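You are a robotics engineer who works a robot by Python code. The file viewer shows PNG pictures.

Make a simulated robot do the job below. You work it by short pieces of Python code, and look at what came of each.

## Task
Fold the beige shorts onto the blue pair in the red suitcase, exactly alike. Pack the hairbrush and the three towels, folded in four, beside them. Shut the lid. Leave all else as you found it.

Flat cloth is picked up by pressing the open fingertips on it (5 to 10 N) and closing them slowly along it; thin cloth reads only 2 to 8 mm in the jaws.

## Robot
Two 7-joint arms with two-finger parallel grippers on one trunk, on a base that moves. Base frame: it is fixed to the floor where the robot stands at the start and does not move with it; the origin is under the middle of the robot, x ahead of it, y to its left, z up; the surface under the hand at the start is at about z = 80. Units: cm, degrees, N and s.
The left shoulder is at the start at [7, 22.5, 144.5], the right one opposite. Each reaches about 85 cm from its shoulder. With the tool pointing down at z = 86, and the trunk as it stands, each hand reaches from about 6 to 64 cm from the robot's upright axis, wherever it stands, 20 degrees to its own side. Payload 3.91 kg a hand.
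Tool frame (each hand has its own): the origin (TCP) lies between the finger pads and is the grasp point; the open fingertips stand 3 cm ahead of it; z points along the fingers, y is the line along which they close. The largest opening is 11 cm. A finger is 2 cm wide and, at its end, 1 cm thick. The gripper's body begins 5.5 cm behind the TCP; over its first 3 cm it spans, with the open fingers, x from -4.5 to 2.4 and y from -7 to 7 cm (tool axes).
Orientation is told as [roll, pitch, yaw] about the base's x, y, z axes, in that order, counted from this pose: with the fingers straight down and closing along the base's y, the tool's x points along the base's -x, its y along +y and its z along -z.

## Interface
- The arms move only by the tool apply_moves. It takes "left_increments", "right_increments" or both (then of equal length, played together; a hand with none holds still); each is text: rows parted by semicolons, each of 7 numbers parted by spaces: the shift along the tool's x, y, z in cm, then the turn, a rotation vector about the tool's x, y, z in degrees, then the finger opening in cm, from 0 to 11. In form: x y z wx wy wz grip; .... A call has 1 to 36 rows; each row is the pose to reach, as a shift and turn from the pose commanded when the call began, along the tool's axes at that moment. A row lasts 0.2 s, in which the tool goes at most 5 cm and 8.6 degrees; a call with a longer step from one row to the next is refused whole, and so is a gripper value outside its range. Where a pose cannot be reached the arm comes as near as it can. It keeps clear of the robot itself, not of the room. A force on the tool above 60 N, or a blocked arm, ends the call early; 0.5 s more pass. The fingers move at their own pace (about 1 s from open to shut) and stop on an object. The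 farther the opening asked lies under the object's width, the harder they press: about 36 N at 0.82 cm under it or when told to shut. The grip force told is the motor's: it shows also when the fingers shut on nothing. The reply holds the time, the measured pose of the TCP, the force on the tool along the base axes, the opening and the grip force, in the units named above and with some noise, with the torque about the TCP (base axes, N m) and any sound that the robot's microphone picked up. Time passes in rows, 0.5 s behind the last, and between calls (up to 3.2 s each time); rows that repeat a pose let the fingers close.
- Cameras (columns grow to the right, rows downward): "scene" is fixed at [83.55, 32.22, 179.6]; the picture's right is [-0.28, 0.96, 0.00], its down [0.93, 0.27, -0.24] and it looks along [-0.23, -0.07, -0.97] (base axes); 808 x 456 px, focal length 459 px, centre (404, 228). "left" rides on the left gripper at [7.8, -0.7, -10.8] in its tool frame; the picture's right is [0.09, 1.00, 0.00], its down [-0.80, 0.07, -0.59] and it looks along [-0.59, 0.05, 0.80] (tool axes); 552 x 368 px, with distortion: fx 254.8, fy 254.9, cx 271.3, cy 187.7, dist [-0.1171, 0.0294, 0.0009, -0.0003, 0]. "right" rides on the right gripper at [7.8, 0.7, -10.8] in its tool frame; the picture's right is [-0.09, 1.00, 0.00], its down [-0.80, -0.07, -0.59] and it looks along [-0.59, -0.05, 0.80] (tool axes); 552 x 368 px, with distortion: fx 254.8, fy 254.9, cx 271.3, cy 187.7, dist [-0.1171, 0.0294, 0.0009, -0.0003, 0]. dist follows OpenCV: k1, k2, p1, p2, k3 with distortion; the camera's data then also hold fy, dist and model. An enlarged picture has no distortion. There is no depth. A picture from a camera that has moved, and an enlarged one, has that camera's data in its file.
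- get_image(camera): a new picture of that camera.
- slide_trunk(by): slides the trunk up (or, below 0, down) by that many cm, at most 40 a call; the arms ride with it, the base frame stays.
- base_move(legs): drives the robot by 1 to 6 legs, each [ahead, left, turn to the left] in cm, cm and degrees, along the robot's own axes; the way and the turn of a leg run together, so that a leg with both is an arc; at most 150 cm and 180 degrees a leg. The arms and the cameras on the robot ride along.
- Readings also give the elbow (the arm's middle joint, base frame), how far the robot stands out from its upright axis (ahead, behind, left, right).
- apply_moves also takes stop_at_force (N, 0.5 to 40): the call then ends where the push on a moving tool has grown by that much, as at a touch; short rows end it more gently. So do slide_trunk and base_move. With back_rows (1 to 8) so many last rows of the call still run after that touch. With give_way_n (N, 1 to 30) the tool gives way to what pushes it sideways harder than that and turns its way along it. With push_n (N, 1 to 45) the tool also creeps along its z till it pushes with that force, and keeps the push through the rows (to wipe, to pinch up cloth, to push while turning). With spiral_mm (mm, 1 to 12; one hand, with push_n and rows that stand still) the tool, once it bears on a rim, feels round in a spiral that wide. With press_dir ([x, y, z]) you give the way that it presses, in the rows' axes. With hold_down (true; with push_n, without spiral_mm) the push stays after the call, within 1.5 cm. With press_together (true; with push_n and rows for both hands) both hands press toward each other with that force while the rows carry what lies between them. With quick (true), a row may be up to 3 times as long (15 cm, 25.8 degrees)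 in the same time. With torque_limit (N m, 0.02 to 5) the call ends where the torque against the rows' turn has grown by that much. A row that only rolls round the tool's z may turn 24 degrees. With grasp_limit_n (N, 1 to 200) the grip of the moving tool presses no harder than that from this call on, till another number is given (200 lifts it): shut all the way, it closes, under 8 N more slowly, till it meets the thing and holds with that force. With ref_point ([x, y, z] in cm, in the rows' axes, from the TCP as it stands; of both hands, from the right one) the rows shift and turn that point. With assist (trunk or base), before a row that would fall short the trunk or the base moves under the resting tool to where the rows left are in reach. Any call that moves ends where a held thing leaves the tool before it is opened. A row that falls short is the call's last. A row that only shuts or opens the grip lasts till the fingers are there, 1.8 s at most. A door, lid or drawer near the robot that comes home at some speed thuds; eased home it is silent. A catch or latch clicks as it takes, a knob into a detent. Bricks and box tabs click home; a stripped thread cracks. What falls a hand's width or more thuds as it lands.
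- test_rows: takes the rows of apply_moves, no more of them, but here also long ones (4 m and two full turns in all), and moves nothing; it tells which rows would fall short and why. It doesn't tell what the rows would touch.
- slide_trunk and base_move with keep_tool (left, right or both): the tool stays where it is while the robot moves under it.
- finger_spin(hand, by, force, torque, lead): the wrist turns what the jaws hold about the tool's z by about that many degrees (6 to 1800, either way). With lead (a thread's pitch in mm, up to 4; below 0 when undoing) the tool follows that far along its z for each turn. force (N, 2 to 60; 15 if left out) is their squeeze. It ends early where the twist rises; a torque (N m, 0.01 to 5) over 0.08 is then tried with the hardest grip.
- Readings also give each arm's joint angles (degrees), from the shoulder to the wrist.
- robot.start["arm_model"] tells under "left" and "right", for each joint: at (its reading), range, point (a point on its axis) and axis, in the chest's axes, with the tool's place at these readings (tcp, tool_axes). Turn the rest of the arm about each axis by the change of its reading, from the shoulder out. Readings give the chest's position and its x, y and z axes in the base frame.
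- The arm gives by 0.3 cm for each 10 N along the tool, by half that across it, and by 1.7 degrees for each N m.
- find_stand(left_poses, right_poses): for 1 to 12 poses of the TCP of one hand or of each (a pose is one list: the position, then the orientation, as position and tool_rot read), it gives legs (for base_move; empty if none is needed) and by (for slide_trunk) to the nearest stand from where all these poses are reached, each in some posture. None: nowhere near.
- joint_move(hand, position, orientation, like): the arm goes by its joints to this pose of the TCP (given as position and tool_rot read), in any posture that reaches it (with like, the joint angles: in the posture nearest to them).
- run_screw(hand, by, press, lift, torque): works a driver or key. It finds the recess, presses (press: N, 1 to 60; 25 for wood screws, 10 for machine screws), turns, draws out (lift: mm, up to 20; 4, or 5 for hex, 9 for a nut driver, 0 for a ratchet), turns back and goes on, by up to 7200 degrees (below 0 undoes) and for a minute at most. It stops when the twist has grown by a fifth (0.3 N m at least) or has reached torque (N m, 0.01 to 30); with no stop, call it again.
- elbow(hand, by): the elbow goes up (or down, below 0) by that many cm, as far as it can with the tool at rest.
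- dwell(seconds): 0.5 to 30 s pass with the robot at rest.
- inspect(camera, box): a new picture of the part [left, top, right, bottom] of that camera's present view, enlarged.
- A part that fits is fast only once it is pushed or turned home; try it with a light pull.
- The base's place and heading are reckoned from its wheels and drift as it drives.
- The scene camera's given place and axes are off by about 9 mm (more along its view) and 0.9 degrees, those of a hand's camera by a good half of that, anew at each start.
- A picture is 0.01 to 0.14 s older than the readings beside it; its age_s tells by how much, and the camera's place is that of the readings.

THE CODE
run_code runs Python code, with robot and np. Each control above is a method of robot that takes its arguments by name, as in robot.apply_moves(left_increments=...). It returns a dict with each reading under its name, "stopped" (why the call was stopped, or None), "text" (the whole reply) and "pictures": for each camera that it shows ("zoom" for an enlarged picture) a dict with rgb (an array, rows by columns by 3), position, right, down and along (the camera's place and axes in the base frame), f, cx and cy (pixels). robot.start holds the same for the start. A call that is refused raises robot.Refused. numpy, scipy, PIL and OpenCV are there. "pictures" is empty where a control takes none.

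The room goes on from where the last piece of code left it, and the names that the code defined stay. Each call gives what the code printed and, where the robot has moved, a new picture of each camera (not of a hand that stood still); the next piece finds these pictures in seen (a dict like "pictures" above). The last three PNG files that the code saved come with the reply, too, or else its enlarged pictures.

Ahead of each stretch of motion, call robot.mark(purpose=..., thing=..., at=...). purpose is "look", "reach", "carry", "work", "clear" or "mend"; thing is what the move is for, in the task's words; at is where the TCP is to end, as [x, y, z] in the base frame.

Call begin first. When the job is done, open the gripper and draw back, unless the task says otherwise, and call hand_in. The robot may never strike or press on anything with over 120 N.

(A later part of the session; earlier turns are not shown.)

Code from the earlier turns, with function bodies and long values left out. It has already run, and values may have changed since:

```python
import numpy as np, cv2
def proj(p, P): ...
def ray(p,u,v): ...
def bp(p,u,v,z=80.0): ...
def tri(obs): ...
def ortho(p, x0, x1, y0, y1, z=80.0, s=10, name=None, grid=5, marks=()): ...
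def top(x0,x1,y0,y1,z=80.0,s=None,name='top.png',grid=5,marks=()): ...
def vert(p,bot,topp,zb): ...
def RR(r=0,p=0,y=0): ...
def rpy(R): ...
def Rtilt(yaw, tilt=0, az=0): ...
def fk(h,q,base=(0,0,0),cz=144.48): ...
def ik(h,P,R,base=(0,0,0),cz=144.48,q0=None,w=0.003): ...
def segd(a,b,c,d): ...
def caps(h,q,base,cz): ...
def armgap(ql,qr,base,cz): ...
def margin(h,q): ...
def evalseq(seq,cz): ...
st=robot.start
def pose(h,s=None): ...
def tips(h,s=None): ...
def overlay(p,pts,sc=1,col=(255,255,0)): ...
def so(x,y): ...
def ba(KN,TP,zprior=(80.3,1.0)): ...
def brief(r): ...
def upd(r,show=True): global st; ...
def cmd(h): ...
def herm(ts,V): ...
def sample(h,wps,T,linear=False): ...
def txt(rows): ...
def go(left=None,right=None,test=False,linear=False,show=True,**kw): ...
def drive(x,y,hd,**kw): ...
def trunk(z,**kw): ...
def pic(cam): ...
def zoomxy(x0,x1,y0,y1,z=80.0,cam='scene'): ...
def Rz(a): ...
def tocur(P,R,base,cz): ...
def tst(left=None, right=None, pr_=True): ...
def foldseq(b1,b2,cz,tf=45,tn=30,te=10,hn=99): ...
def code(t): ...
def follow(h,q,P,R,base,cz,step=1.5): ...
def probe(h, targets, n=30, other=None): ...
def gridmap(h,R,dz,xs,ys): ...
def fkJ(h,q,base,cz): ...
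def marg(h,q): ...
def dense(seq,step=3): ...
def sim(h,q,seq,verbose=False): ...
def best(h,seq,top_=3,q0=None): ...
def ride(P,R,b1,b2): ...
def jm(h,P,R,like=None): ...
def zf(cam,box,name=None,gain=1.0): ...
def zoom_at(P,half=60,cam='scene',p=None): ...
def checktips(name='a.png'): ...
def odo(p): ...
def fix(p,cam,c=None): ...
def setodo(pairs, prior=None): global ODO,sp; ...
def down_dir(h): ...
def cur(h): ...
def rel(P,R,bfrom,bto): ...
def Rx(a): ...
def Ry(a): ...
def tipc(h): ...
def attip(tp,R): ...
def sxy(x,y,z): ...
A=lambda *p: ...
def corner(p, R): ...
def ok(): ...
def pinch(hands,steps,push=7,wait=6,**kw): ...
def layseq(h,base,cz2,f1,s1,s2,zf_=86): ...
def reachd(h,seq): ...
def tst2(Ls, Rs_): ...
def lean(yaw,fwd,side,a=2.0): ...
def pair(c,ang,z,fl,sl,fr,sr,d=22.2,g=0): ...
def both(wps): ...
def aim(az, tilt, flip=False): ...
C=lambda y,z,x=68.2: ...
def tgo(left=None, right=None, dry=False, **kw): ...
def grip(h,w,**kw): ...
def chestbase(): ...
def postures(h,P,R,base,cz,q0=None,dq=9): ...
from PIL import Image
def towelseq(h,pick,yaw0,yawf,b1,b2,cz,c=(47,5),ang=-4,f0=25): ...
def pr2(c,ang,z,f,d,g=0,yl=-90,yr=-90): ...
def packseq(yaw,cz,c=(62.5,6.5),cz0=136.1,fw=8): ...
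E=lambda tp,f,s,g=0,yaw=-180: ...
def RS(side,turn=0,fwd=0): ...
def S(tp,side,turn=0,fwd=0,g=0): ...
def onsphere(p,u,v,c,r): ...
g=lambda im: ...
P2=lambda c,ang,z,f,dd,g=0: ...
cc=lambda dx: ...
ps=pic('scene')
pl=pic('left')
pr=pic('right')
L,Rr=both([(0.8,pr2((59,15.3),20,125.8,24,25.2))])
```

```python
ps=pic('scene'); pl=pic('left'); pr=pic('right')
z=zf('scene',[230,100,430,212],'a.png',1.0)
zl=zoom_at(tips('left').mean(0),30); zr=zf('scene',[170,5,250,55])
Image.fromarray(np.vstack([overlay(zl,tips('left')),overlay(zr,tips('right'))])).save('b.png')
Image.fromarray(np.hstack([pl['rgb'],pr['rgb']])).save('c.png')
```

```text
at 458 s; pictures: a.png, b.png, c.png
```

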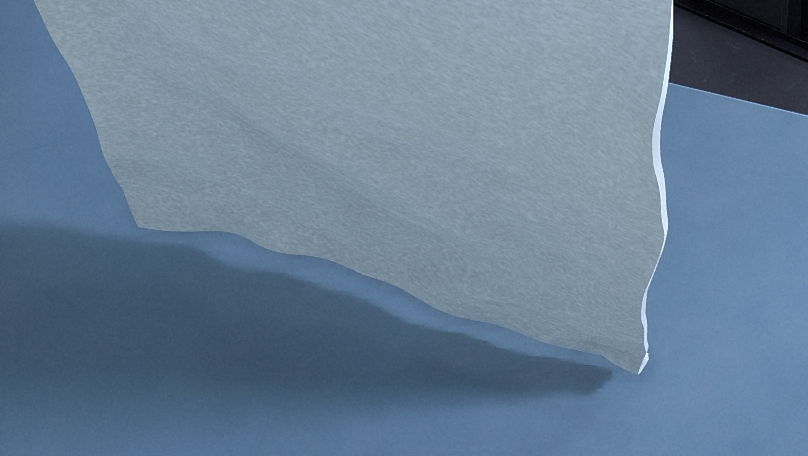

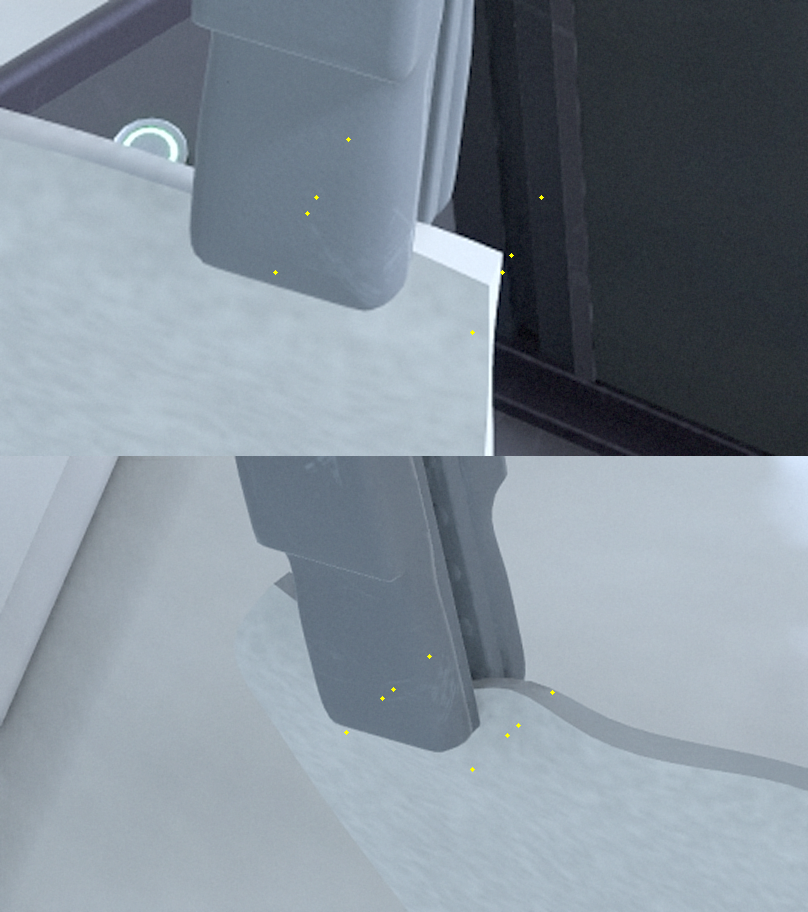

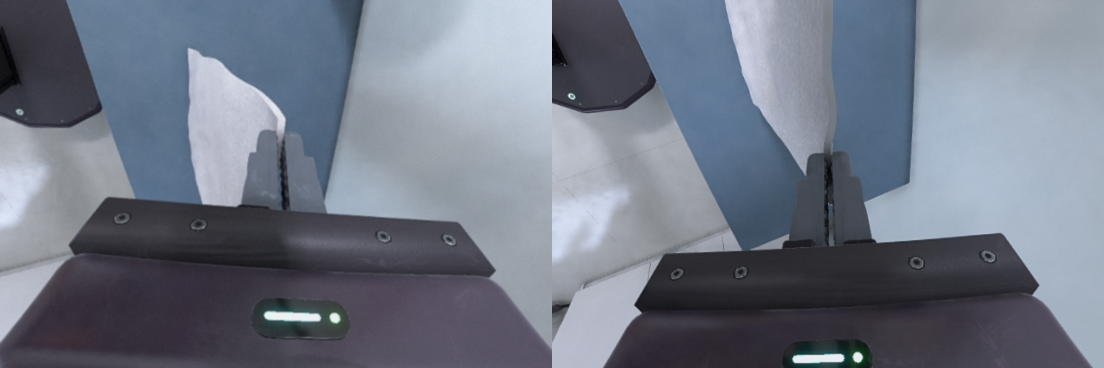

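```python
robot.mark(purpose='work',thing='grey towel',at=[60,21,95])
d=24.8
L,Rr=both([(0.7,pr2((55.2,9.0),-2,123.6,21,d)),(1.7,pr2((64.5,8.6),-2,114,18,d)),(3.0,pr2((76,8.2),-2,101.5,20,d)),(3.9,pr2((69.5,8.4),-2,98,27,d)),(4.9,pr2((62,8.6),-2,92.5,33,d))])
tgo(L,Rr); ok()
z=top(44,84,-14,30,z=80.4,name='a.png')
```

```text
t=464.3 stopped=None base=[9.12, 11.62, -9.2] chest z=144.4
  L p=[61.14, 20.89, 94.93] rot=[32.8, 0.1, -92.3] F=[-0.2, -2.6, -1.1] grip=0.29 (22 N) q=[76, 40, -128, 96, -21, -41, 50] elb=[45.0, 47.0, 137.2]
  R p=[60.15, -3.62, 94.86] rot=[33.0, 0.2, -91.9] F=[0.8, -1.8, -1.6] grip=0.29 (19 N) q=[75, 16, -123, 83, -34, -39, -128] elb=[39.0, -22.6, 135.4]
  >> left joints allow a turn about the tool's z of: [240.0, -270.0] | right joints allow a turn about the tool's z of: [330.0, -60.0] | stops so far: 4
at 465 s; pictures: scene, right, left, a.png
```

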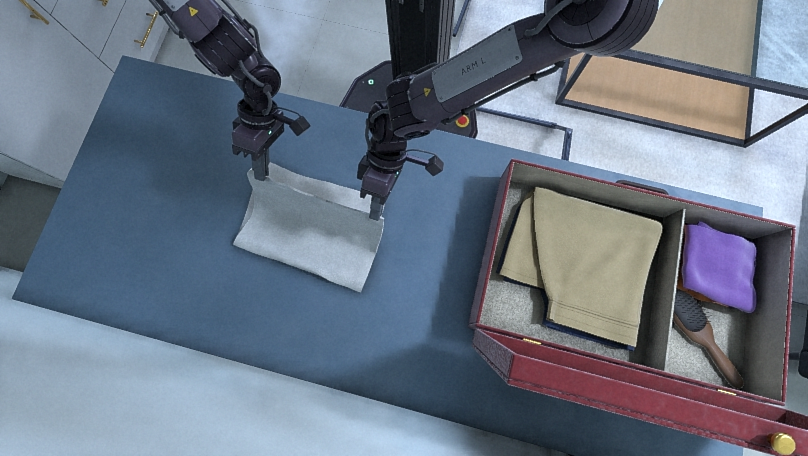

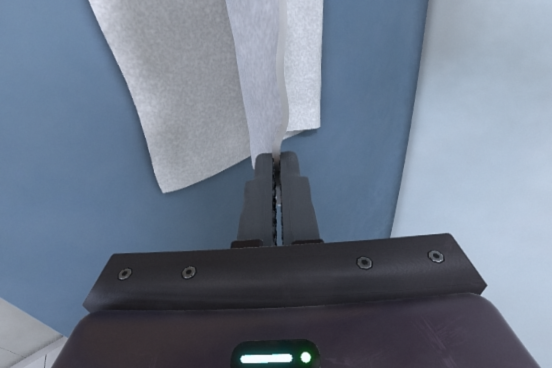

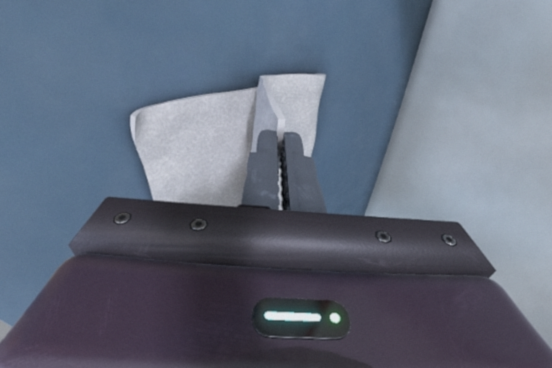

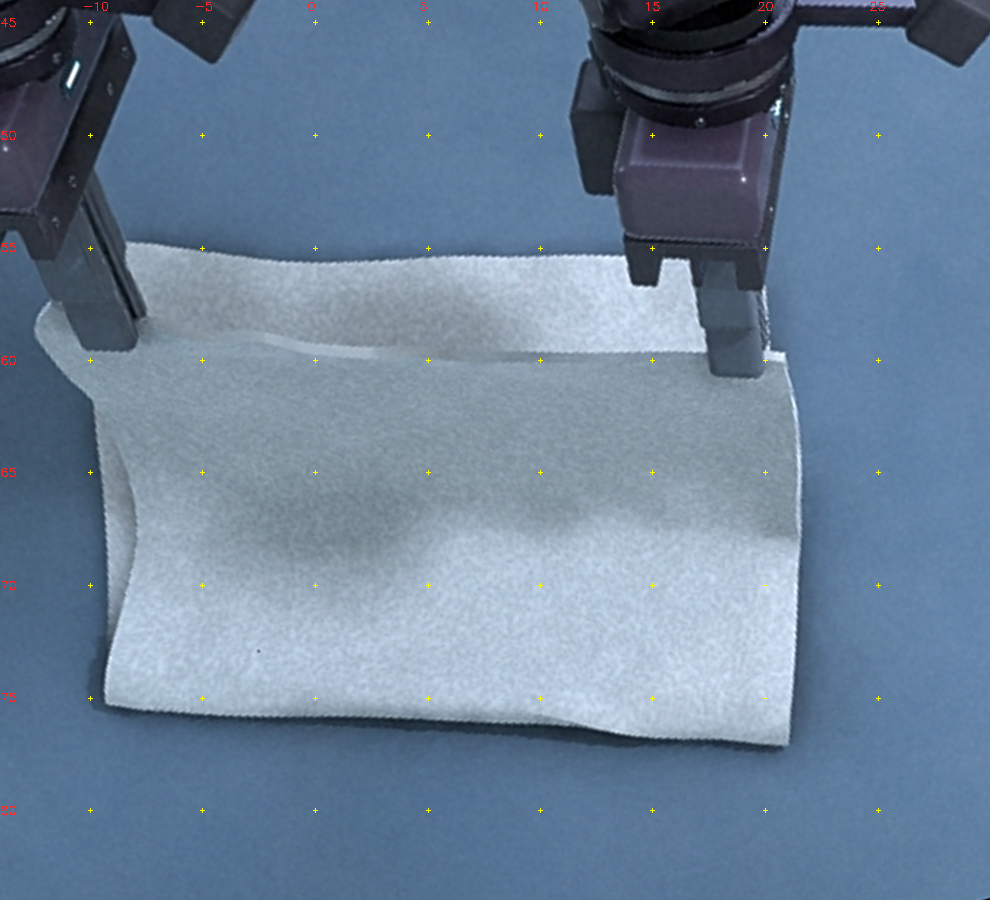

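```python
pl=pic('left'); pr=pic('right')
cl=bp(pl,130,112,80.5); cr=bp(pr,163,193,80.35); print(cl,cr,bp(pl,153,200,80.35),bp(pr,90,3,80.35),bp(pl,250,89,80.35),bp(pr,250,157,80.35),bp(pl,326,74,81),bp(pr,320,128,81))
zl=zf('left',[100,70,220,150],'a.png')
```

```text
[55.61574775 20.3804229  80.5       ] [55.22032658 -9.44318059 80.35      ] [55.49970143 10.58791438 80.35      ] [55.81991882  7.03512775 80.35      ] [67.16559612 20.7594511  80.35      ] [65.50799607 -9.61427487 80.35      ] [76.79704716 21.72734965 81.        ] [75.67621008 -9.25663897 81.        ]
at 465 s; pictures: a.png
```

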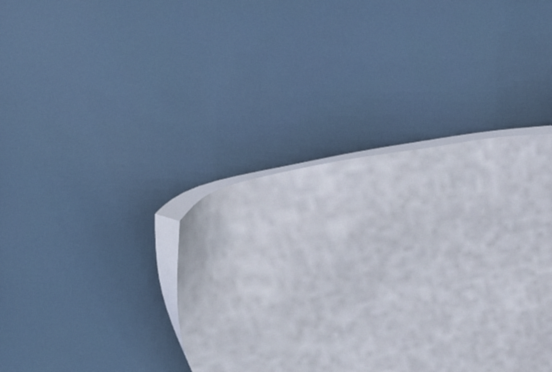

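```python
robot.mark(purpose='work',thing='grey towel',at=[54.2,18.3,84.6])
c=(56.2,5.9); ang=-0.6
L,Rr=both([(0.8,pr2((58.3,6.7),-1,87,39,d)),(1.7,pr2(c,ang,82.4,42,d))])
tgo(L,Rr); ok()
z=top(44,84,-14,30,z=80.6,name='a.png')
```

```text
t=467.0 stopped=None base=[9.12, 11.62, -9.2] chest z=144.4
  L p=[54.55, 18.21, 84.5] rot=[41.8, 0.0, -91.0] F=[0.8, -2.8, -2.9] grip=0.29 (20 N) q=[59, 25, -138, 82, 5, -55, 46] elb=[44.0, 40.4, 128.6]
  R p=[54.22, -6.38, 84.56] rot=[41.6, 0.3, -90.8] F=[3.3, 0.0, -1.7] grip=0.29 (19 N) q=[61, 17, -135, 76, 1, -48, -145] elb=[35.5, -22.9, 128.5]
  >> left joints allow a turn about the tool's z of: [240.0, -260.0] | right joints allow a turn about the tool's z of: [330.0, -40.0] | stops so far: 4
at 467 s; pictures: scene, right, left, a.png
```

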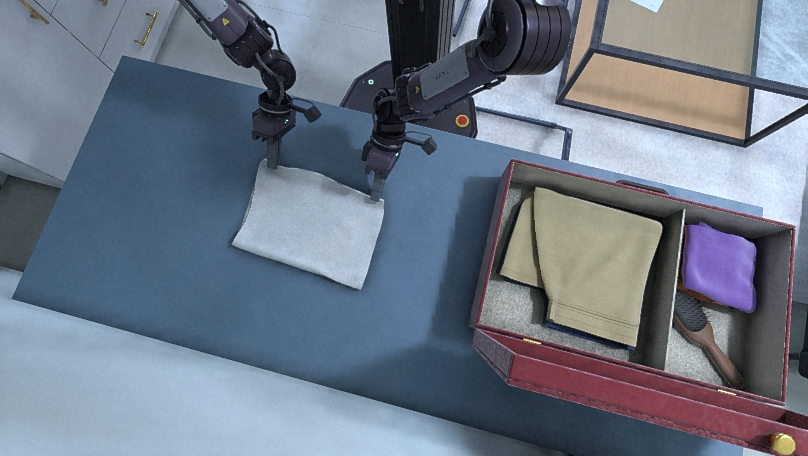

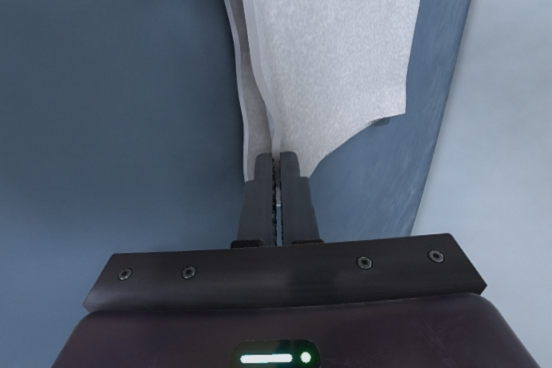

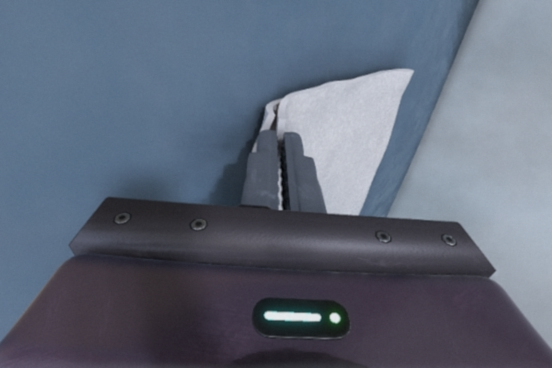

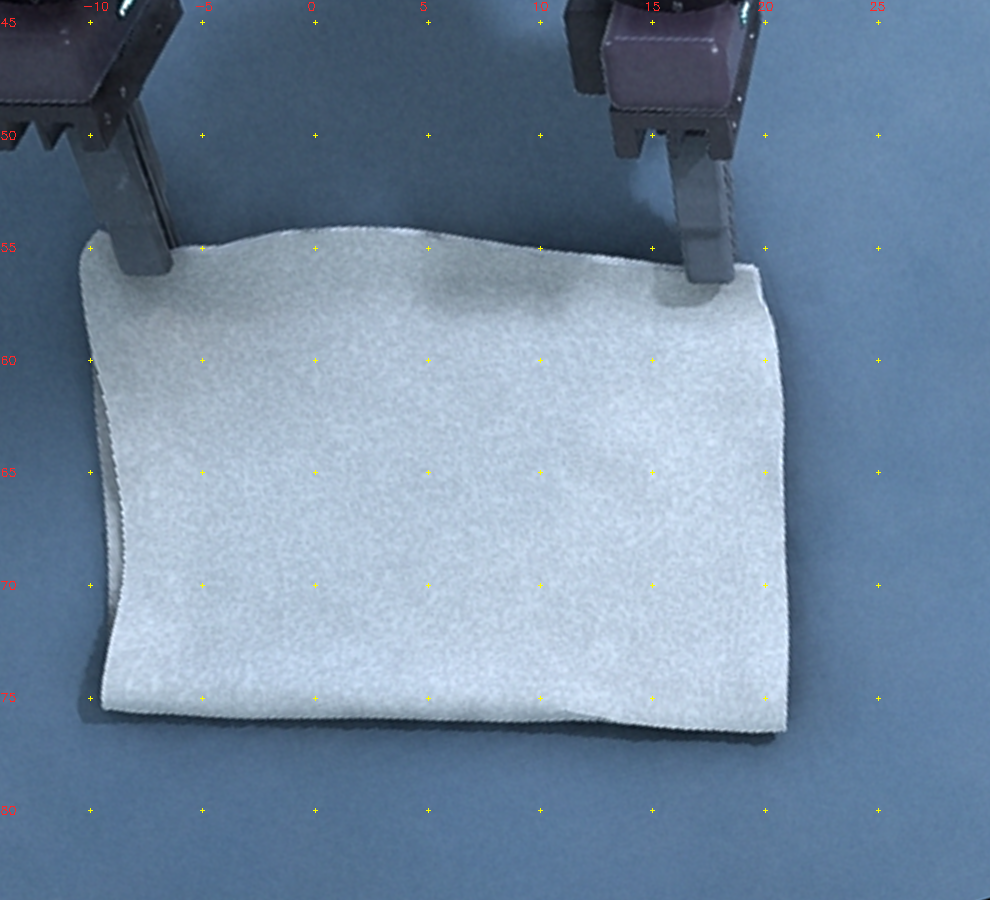

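```python
robot.mark(purpose='clear',thing='grey towel',at=[51,18.3,85.6])
L,Rr=both([(0.6,pr2((56.3,5.9),ang,82.4,42,d,2.6)),(1.0,pr2((56.2,5.9),ang,82.4,42,d,2.6)),(1.8,pr2((52.6,5.9),ang,83.5,39,d,2.6))])
tgo(L,Rr); ok()
robot.mark(purpose='reach',thing='grey towel',at=[65.5,5.7,98])
RL=Rtilt(-180-1.5)
tgo([(1.0,[54,15,93],lean(-118,23,0,0),3.6),(3.0,[64.5,5.8,99],RL,5.6)],[(1.0,[48.5,-11,94],lean(-95,30,0,0),3.2),(3.0,[48,-25,113],lean(-105,18,0,-10),3.5)]); ok()
pl=pic('left'); ortho(pl,50,82,-14,26,80.8,25,'a.png',2)
```

```text
t=470.0 stopped=None base=[9.12, 11.62, -9.2] chest z=144.4
  L p=[51.09, 18.17, 85.7] rot=[38.8, 0.3, -90.7] F=[0.6, -3.4, -1.9] grip=2.56 (0 N) q=[60, 28, -136, 90, 3, -58, 45] elb=[43.8, 41.9, 129.1]
  R p=[50.65, -6.4, 85.69] rot=[39.0, 0.0, -90.5] F=[3.0, 0.1, -4.5] grip=2.59 (0 N) q=[62, 20, -136, 85, 0, -51, -145] elb=[35.2, -24.6, 129.4]
  >> left joints allow a turn about the tool's z of: [250.0, -260.0] | right joints allow a turn about the tool's z of: [350.0, -40.0] | stops so far: 4
t=474.0 stopped=None base=[9.12, 11.62, -9.2] chest z=144.3
  L p=[64.76, 5.63, 98.69] rot=[-0.1, -0.3, 178.4] F=[0.8, -0.9, -1.5] grip=5.47 (0 N) q=[80, 6, -117, 54, -60, 9, -30] elb=[48.7, 29.2, 137.9]
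  R p=[48.16, -25.11, 112.65] rot=[17.5, 4.9, -114.1] F=[-0.7, -0.1, -2.1] grip=3.56 (0 N) q=[101, 66, -114, 123, -66, -20, -111] elb=[21.7, -40.2, 145.8]
  >> left joints allow a turn about the tool's z of: [160.0, -330.0] | right joints allow a turn about the tool's z of: [290.0, -50.0] | stops so far: 4
at 474 s; pictures: scene, right, left, a.png
```

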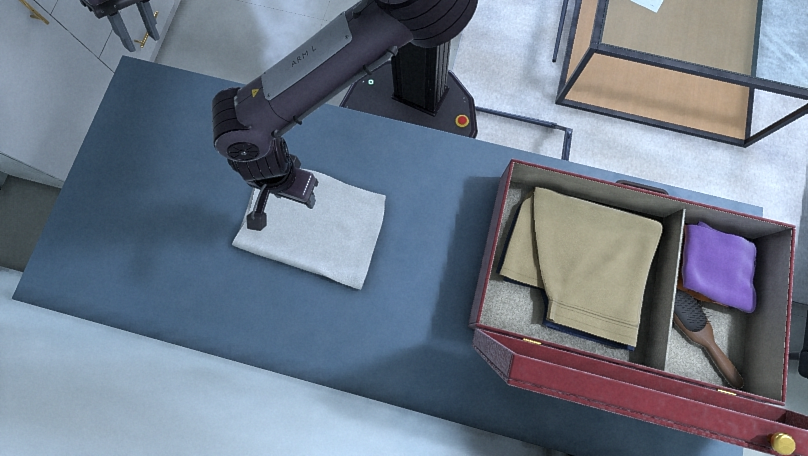

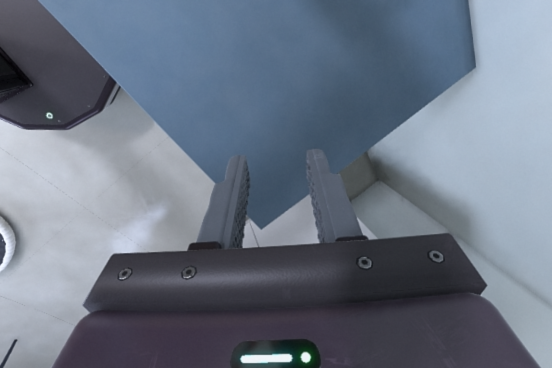

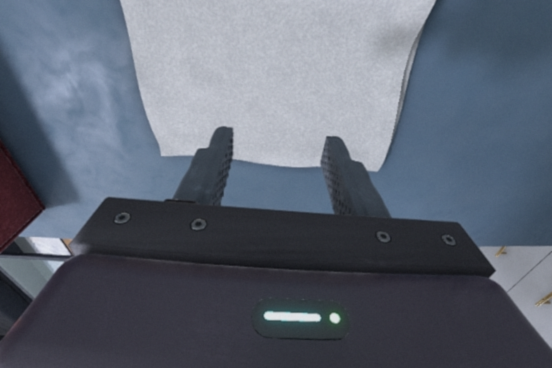

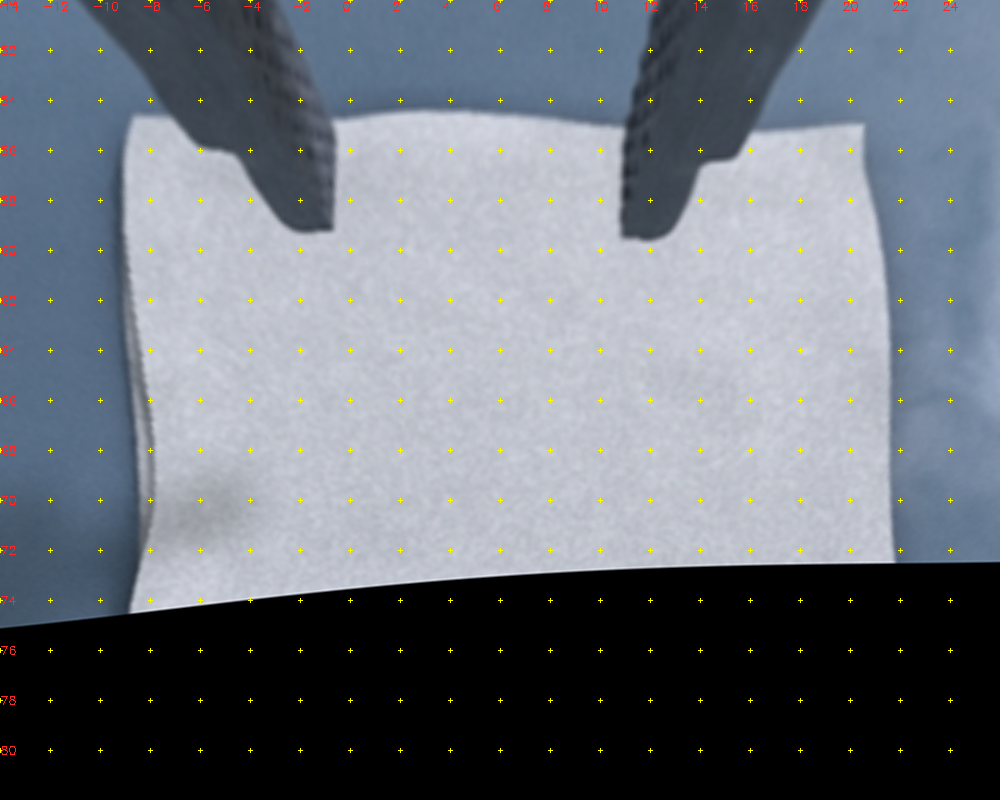

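```python
robot.mark(purpose='reach',thing='grey towel',at=[65.7,6.3,83.7])
trunk(135.5); ok()
tgo([(1.2,[65.5,6.25,84.1],Rtilt(-181.2),6.4)]); ok()
pinch(['left'],[4.8,3.2,1.6,0],wait=4,grasp_limit_n=28)
```

```text
t=475.6 stopped=None base=[9.13, 11.62, -9.2] chest z=135.5
  L p=[64.76, 5.62, 89.92] rot=[-0.2, -0.3, 178.4] F=[1.1, -0.3, -1.8] grip=5.47 (0 N) q=[80, 5, -117, 53, -60, 9, -30] elb=[48.6, 28.9, 129.2]
  R p=[48.11, -25.09, 103.93] rot=[17.5, 4.9, -114.1] F=[2.3, 0.4, -2.3] grip=3.56 (0 N) q=[102, 66, -115, 123, -66, -19, -112] elb=[21.5, -40.3, 137.1]
  >> stops so far: 4
t=477.9 stopped=None base=[9.12, 11.62, -9.2] chest z=135.5
  L p=[65.47, 6.21, 84.17] rot=[0.1, -0.2, 178.8] F=[2.2, -1.5, -2.0] grip=6.26 (0 N) q=[72, -1, -121, 38, -55, 13, -34] elb=[47.0, 26.0, 125.2]
  R p=[48.16, -25.12, 103.82] rot=[17.5, 4.9, -114.1] F=[1.8, -0.2, -2.8] grip=3.56 (0 N) q=[102, 66, -115, 123, -66, -20, -112] elb=[21.5, -40.3, 137.1]
  >> left joints allow a turn about the tool's z of: [160.0, -330.0] | stops so far: 4
t=481.5 stopped=None base=[9.12, 11.62, -9.2] chest z=135.5
  L p=[65.53, 6.13, 83.68] rot=[0.2, -0.1, 178.8] F=[0.8, -0.1, 9.0] grip=1.37 (18 N) q=[71, -2, -122, 35, -55, 14, -35] elb=[46.6, 25.4, 124.6]
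  R p=[48.11, -25.1, 103.84] rot=[17.5, 4.9, -114.1] F=[2.4, 0.3, -2.0] grip=3.56 (0 N) q=[102, 66, -115, 122, -66, -19, -112] elb=[21.6, -40.2, 137.1]
  >> left joints allow a turn about the tool's z of: [160.0, -120.0] | stops so far: 4
at 482 s; pictures: scene, right, left
```

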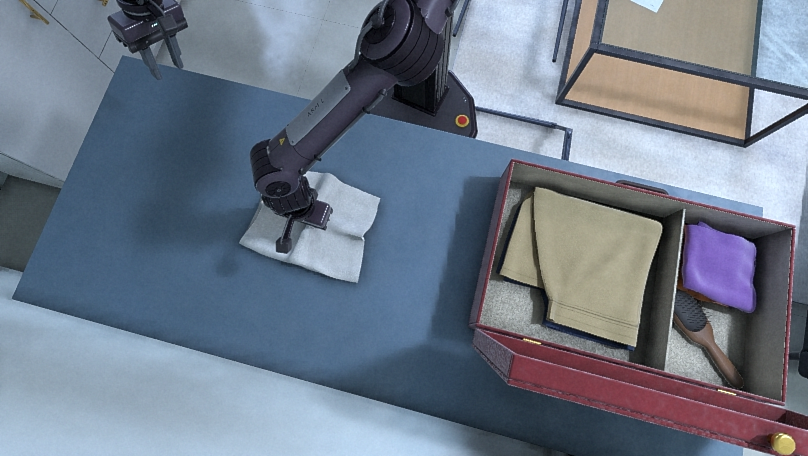

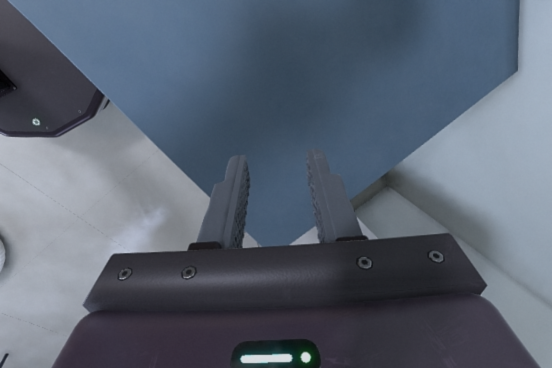

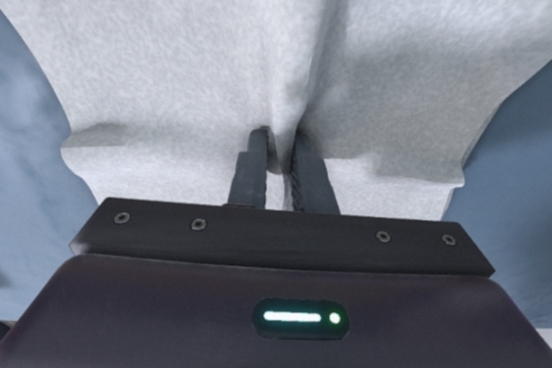

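```python
z=zf('scene',[225,160,395,295],'b.png')
robot.mark(purpose='carry',thing='grey towel',at=[64,28,113])
tgo([(1.1,)+E([65.5,6.2,89.5],0,0,0,-182),(2.2,)+E([65.3,9,100],4,0),(3.6,)+E([65,27,110.5],13,5)]); ok()
z=zf('scene',[300,150,520,340],'a.png',1.0)
```

```text
t=486.1 stopped=None base=[9.12, 11.62, -9.2] chest z=135.5
  L p=[64.03, 26.78, 113.11] rot=[-4.7, 13.1, -178.2] F=[1.5, -1.7, -2.5] grip=1.01 (27 N) q=[120, 48, -124, 105, -72, 3, -25] elb=[41.5, 50.8, 144.6]
  R p=[48.17, -25.08, 103.82] rot=[17.5, 4.9, -114.1] F=[2.3, 0.4, -2.5] grip=3.56 (0 N) q=[102, 66, -115, 122, -66, -19, -112] elb=[21.4, -40.3, 137.1]
  >> left joints allow a turn about the tool's z of: [160.0, -190.0] | stops so far: 4
at 487 s; pictures: scene, left, b.png, a.png
```

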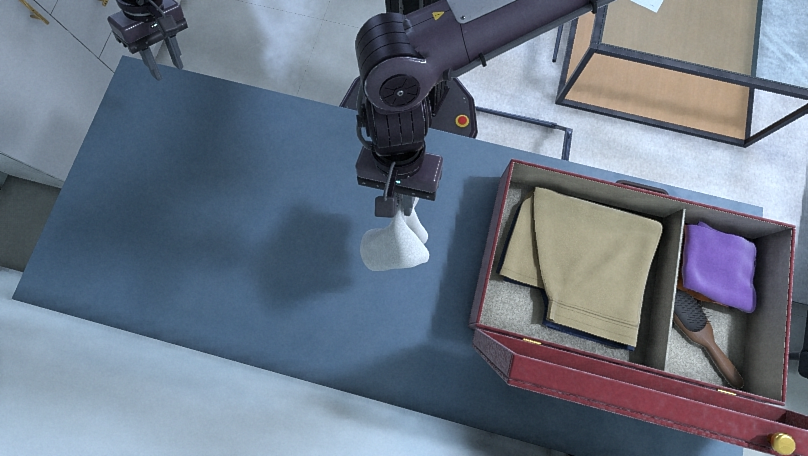

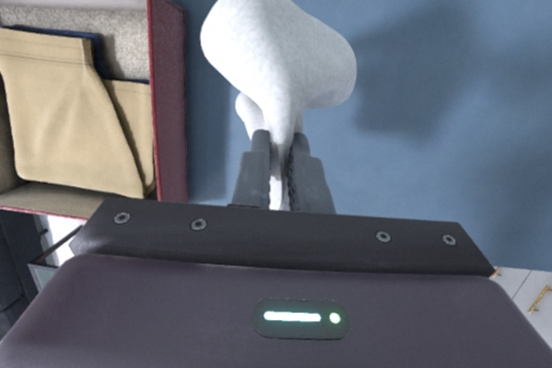

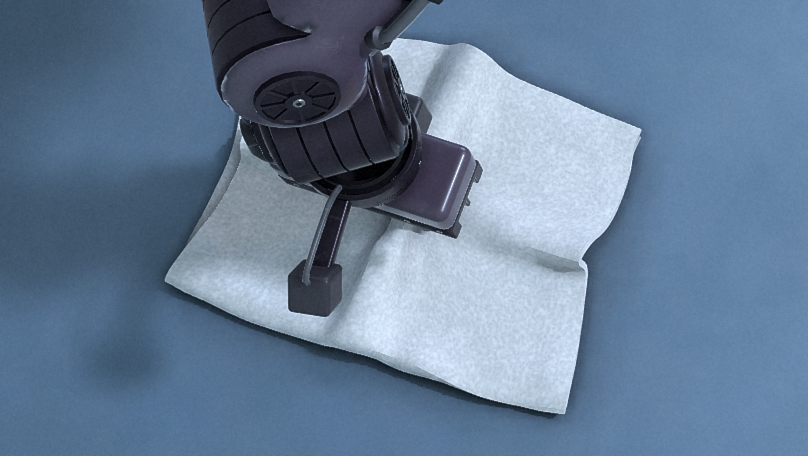

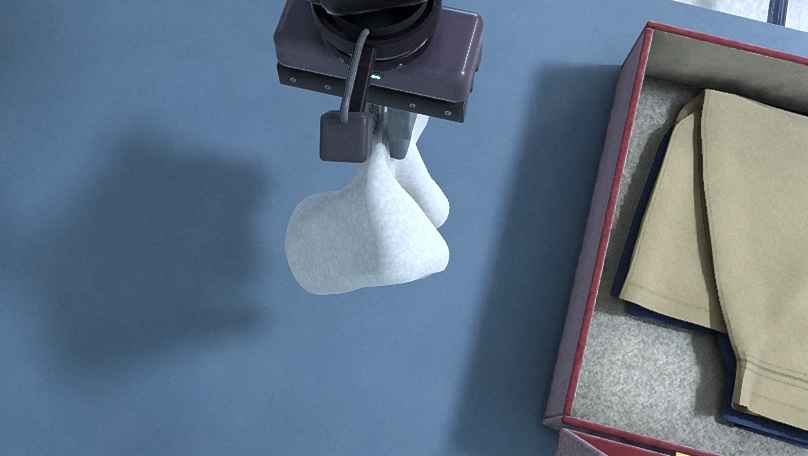

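```python
robot.mark(purpose='carry',thing='grey towel',at=[48.5,103.3,118])
W=[(1.8,)+E([62.5,62,111.5],21,25),(3.3,)+S([52,94,114],53,10,5),(4.8,)+S([49,106,117],70,16)]
tgo(W); ok()
pl=pic('left'); tp=tipc('left'); print(tp)
```

```text
t=493.0 stopped=None base=[9.12, 11.62, -9.2] chest z=135.5
  L p=[47.81, 103.58, 117.7] rot=[-69.8, 0.2, 165.9] F=[2.5, -1.8, -4.5] grip=0.94 (24 N) q=[88, 93, -120, 39, -15, -19, -142] elb=[24.2, 62.4, 134.2]
  R p=[48.14, -25.03, 103.83] rot=[17.4, 4.9, -114.1] F=[1.2, 0.9, -1.2] grip=3.56 (0 N) q=[101, 67, -115, 122, -66, -19, -112] elb=[21.4, -40.3, 137.1]
  >> left joints allow a turn about the tool's z of: [30.0, -360.0] | stops so far: 4
[ 49. 106. 117.]
at 494 s; pictures: scene, left
```

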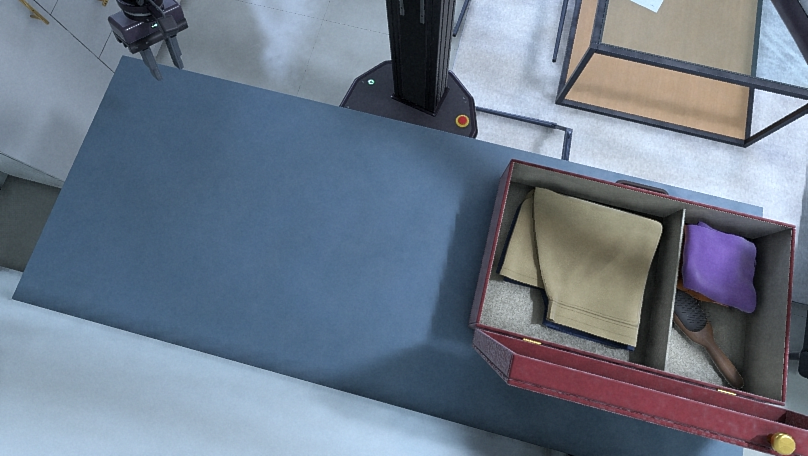

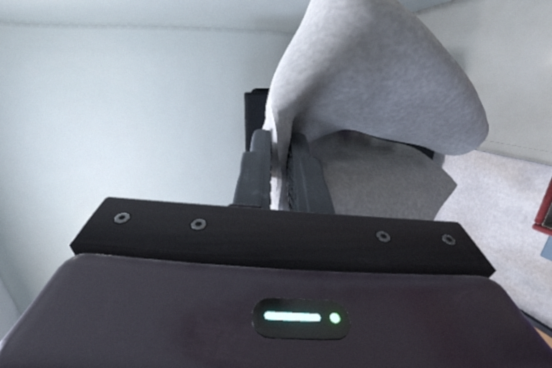

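```python
pl=pic('left')
for r in (12,14,16): print(r,onsphere(pl,488,130,tp,r).round(1),onsphere(pl,470,150,tp,r).round(1),onsphere(pl,458,182,tp,r).round(1),onsphere(pl,440,50,tp,r).round(1))
print(bp(pl,533,227,91).round(1))
zl=zf('left',[230,0,552,260],'a.png',1.2)
```

```text
12 [ 50.6 100.1 106.7] [ 49.2 101.1 106.1] [ 47.1 101.2 106.2] [ 54.9 104.1 106.7]
14 [ 50.3 101.6 103.8] [ 48.7 102.6 103.4] [ 46.2 102.6 103.7] [ 55.2 105.9 104.5]
16 [ 50.  102.9 101.3] [ 48.2 103.9 101.2] [ 45.5 103.9 101.5] [ 55.5 107.4 102.5]
[ 40.4 101.2  91. ]
at 496 s; pictures: a.png
```

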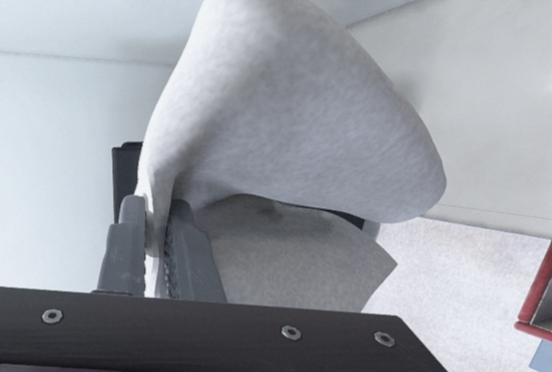

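```python
robot.mark(purpose='carry',thing='grey towel',at=[48,104.6,102])
tgo([(0.6,)+S([49.2,107.3,117],72,18)]); ok()
trunk(120); ok()
print(tipc('left'))
```

```text
t=497.3 stopped=None base=[9.12, 11.62, -9.2] chest z=135.5
  L p=[48.22, 104.7, 118.41] rot=[-72.3, 0.8, 163.8] F=[1.8, -2.6, -4.1] grip=0.94 (24 N) q=[86, 90, -124, 34, -11, -15, -137] elb=[25.4, 62.2, 134.0]
  R p=[48.15, -25.02, 103.82] rot=[17.4, 4.9, -114.1] F=[1.2, 0.9, -1.2] grip=3.56 (0 N) q=[101, 67, -115, 122, -66, -19, -112] elb=[21.4, -40.3, 137.1]
  >> left joints allow a turn about the tool's z of: [30.0, -360.0] | stops so far: 4
t=499.8 stopped=None base=[9.12, 11.62, -9.2] chest z=119.9
  L p=[47.93, 104.66, 102.27] rot=[-72.2, 0.6, 164.2] F=[1.2, 0.0, -4.2] grip=0.94 (23 N) q=[85, 92, -122, 37, -11, -17, -138] elb=[24.7, 62.3, 118.5]
  R p=[48.1, -25.11, 88.38] rot=[17.4, 4.9, -114.1] F=[0.9, -1.1, -3.0] grip=3.56 (0 N) q=[101, 68, -114, 122, -66, -19, -114] elb=[20.9, -40.5, 121.3]
  >> stops so far: 4
[ 48.71697876 107.40585325 101.35296437]
at 500 s; pictures: scene, right, left
```

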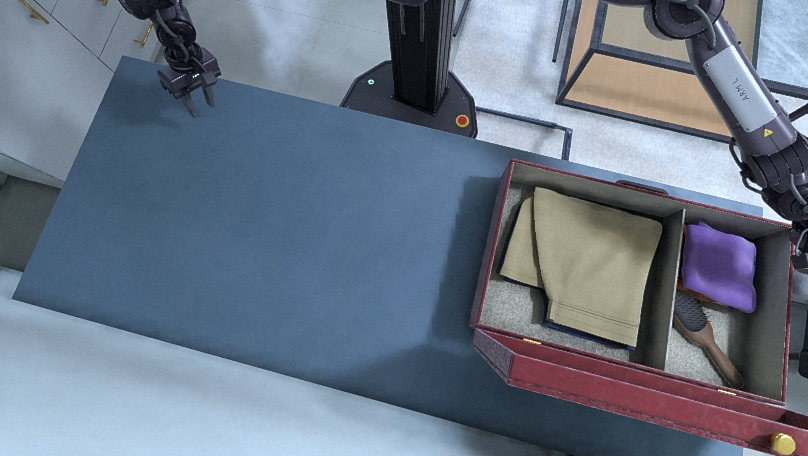

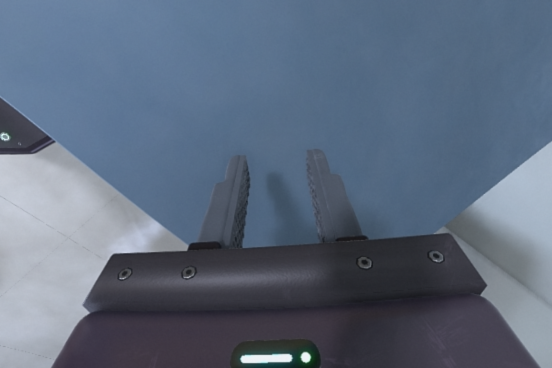

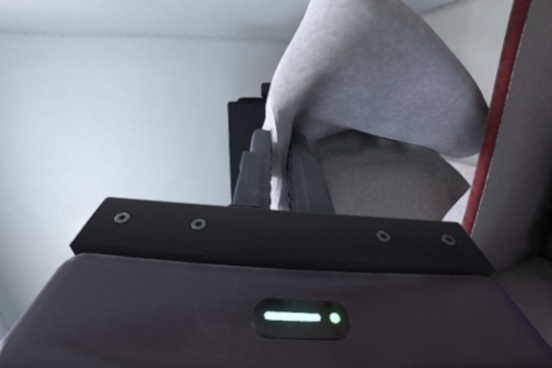

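```python
robot.mark(purpose='carry',thing='grey towel',at=[52,92,93.8])
tgo([(1.0,)+S([51.5,105,96],70,22),(1.8,)+S([52.7,102.5,93.7],67,17),(2.8,)+S([52.2,98.5,92.9],64,8),(3.9,)+S([52,94.5,92.3],60,3)]); ok()
z=zf('scene',[690,190,808,350]); ortho(z,36,68,80,108,92,28,'a.png',2)
zl=zf('left',[140,0,400,220],'b.png',1.0)
```

```text
t=505.8 stopped=None base=[9.12, 11.62, -9.2] chest z=119.9
  L p=[52.01, 91.87, 93.45] rot=[-60.2, -0.4, 178.4] F=[2.4, -0.1, -1.0] grip=0.94 (24 N) q=[84, 87, -114, 55, -42, -38, -116] elb=[27.3, 61.7, 118.4]
  R p=[48.12, -25.08, 88.33] rot=[17.4, 4.8, -114.1] F=[0.9, -0.4, -1.8] grip=3.56 (0 N) q=[101, 68, -114, 122, -66, -19, -114] elb=[20.9, -40.5, 121.3]
  >> left joints allow a turn about the tool's z of: [50.0, -360.0] | stops so far: 4
at 507 s; pictures: scene, left, a.png, b.png
```

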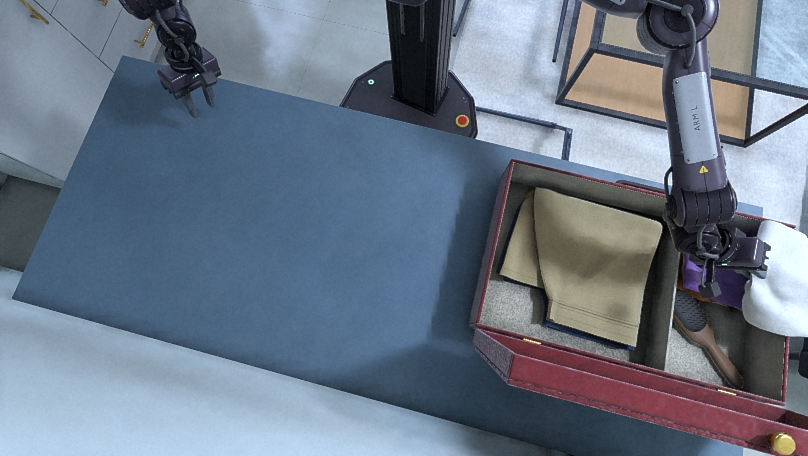

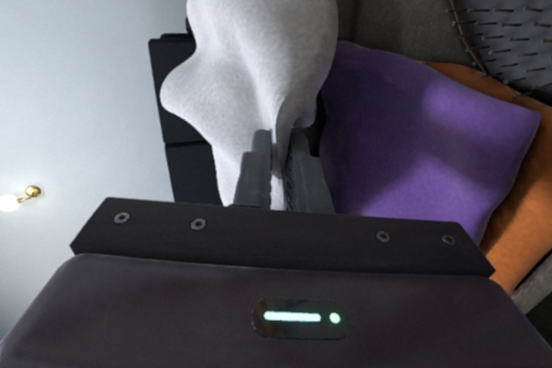

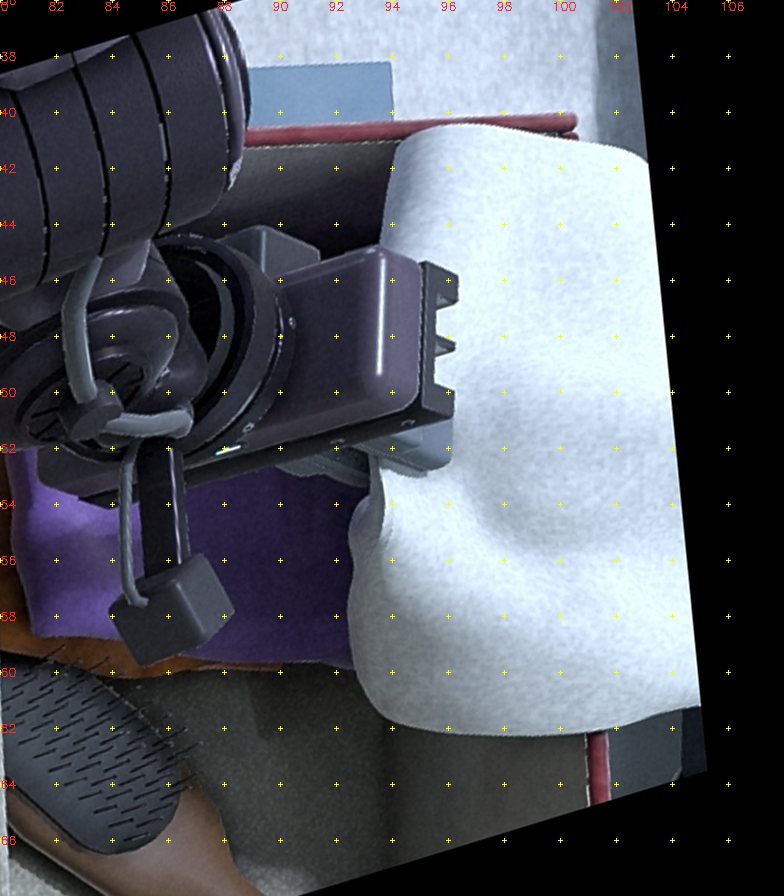

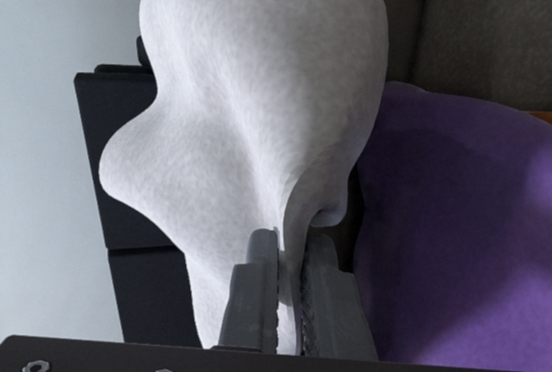

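```python
robot.mark(purpose='carry',thing='grey towel',at=[53.2,85,90.2])
tgo([(0.6,)+S([53.4,93,92.1],59,5),(1.4,)+S([53.7,89.6,91.3],53,5,1),(2.2,)+S([53.6,87.2,89.4],42,3,2),(3.1,)+S([53.3,86.3,87.7],30,1,3)]); ok()
z=zf('scene',[660,205,808,350]); ortho(z,36,70,78,106,85.5,26,'a.png',2)
zl=zf('left',[60,0,400,230],'b.png',1.0)
```

```text
t=511.6 stopped=None base=[9.12, 11.62, -9.2] chest z=119.9
  L p=[53.19, 84.74, 90.04] rot=[-30.2, 2.7, -179.4] F=[0.6, 1.1, -1.1] grip=0.90 (26 N) q=[85, 85, -106, 50, -60, -13, -113] elb=[28.3, 61.4, 118.7]
  R p=[48.1, -25.09, 88.33] rot=[17.4, 4.8, -114.1] F=[1.5, -0.2, -1.2] grip=3.56 (0 N) q=[101, 68, -114, 122, -66, -19, -114] elb=[20.9, -40.5, 121.3]
  >> left joints allow a turn about the tool's z of: [60.0, -280.0] | stops so far: 4
at 512 s; pictures: scene, left, a.png, b.png
```

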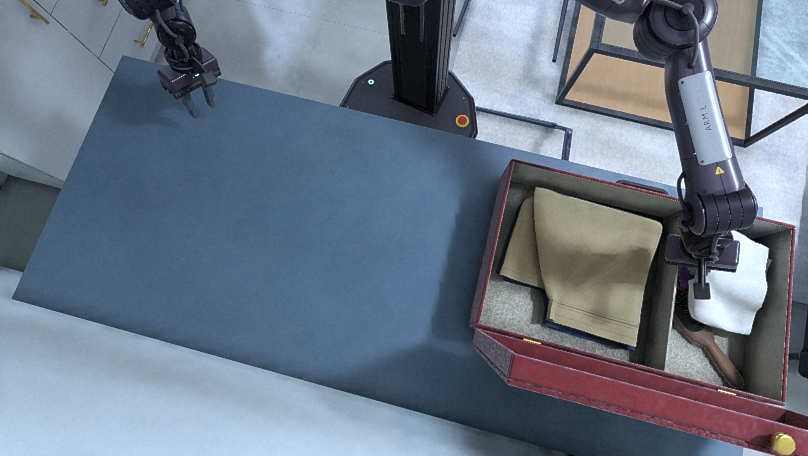

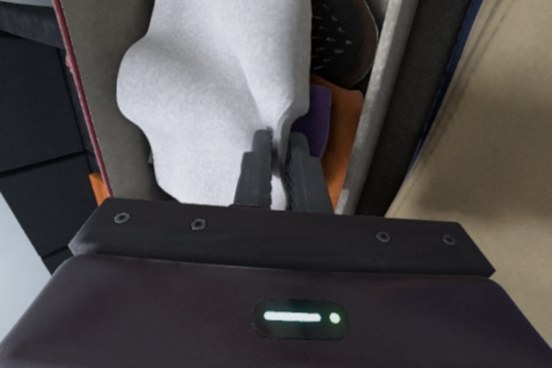

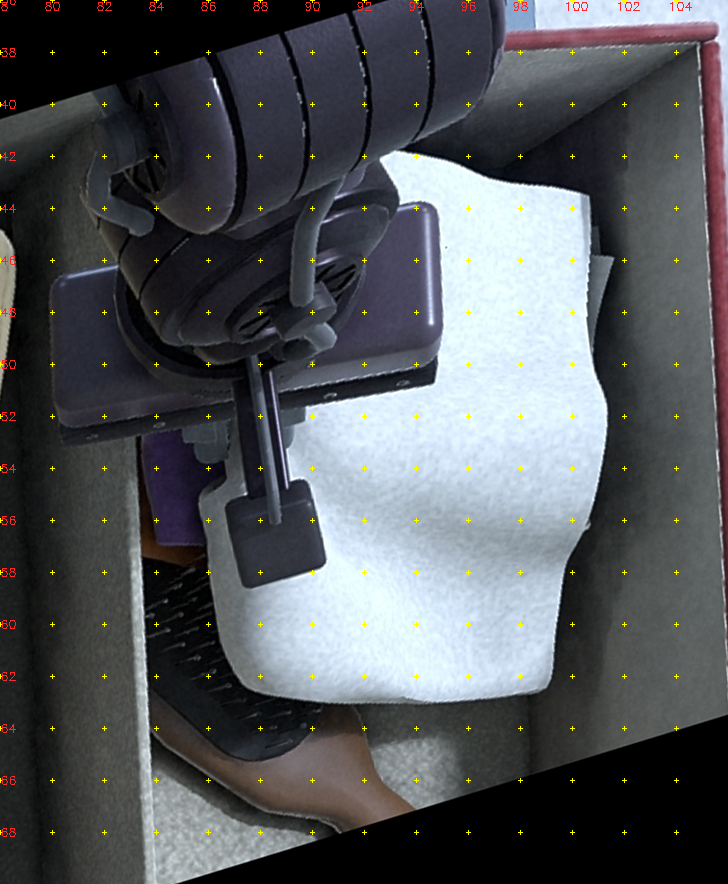

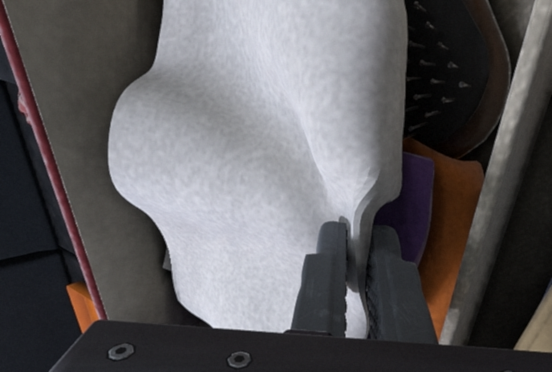

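```python
g2=lambda im,gm:(255*(im/255.)**gm).astype(np.uint8)
z=zf('scene',[680,270,790,345]); Image.fromarray(g2(z['rgb'],1.0)).save('a.png')
z=zf('scene',[730,228,800,300]); Image.fromarray(g2(z['rgb'],0.8)).save('b.png')
zl=zf('left',[90,0,290,200]); Image.fromarray(g2(zl['rgb'],0.7)).save('c.png')
```

```text
at 512 s; pictures: a.png, b.png, c.png
```

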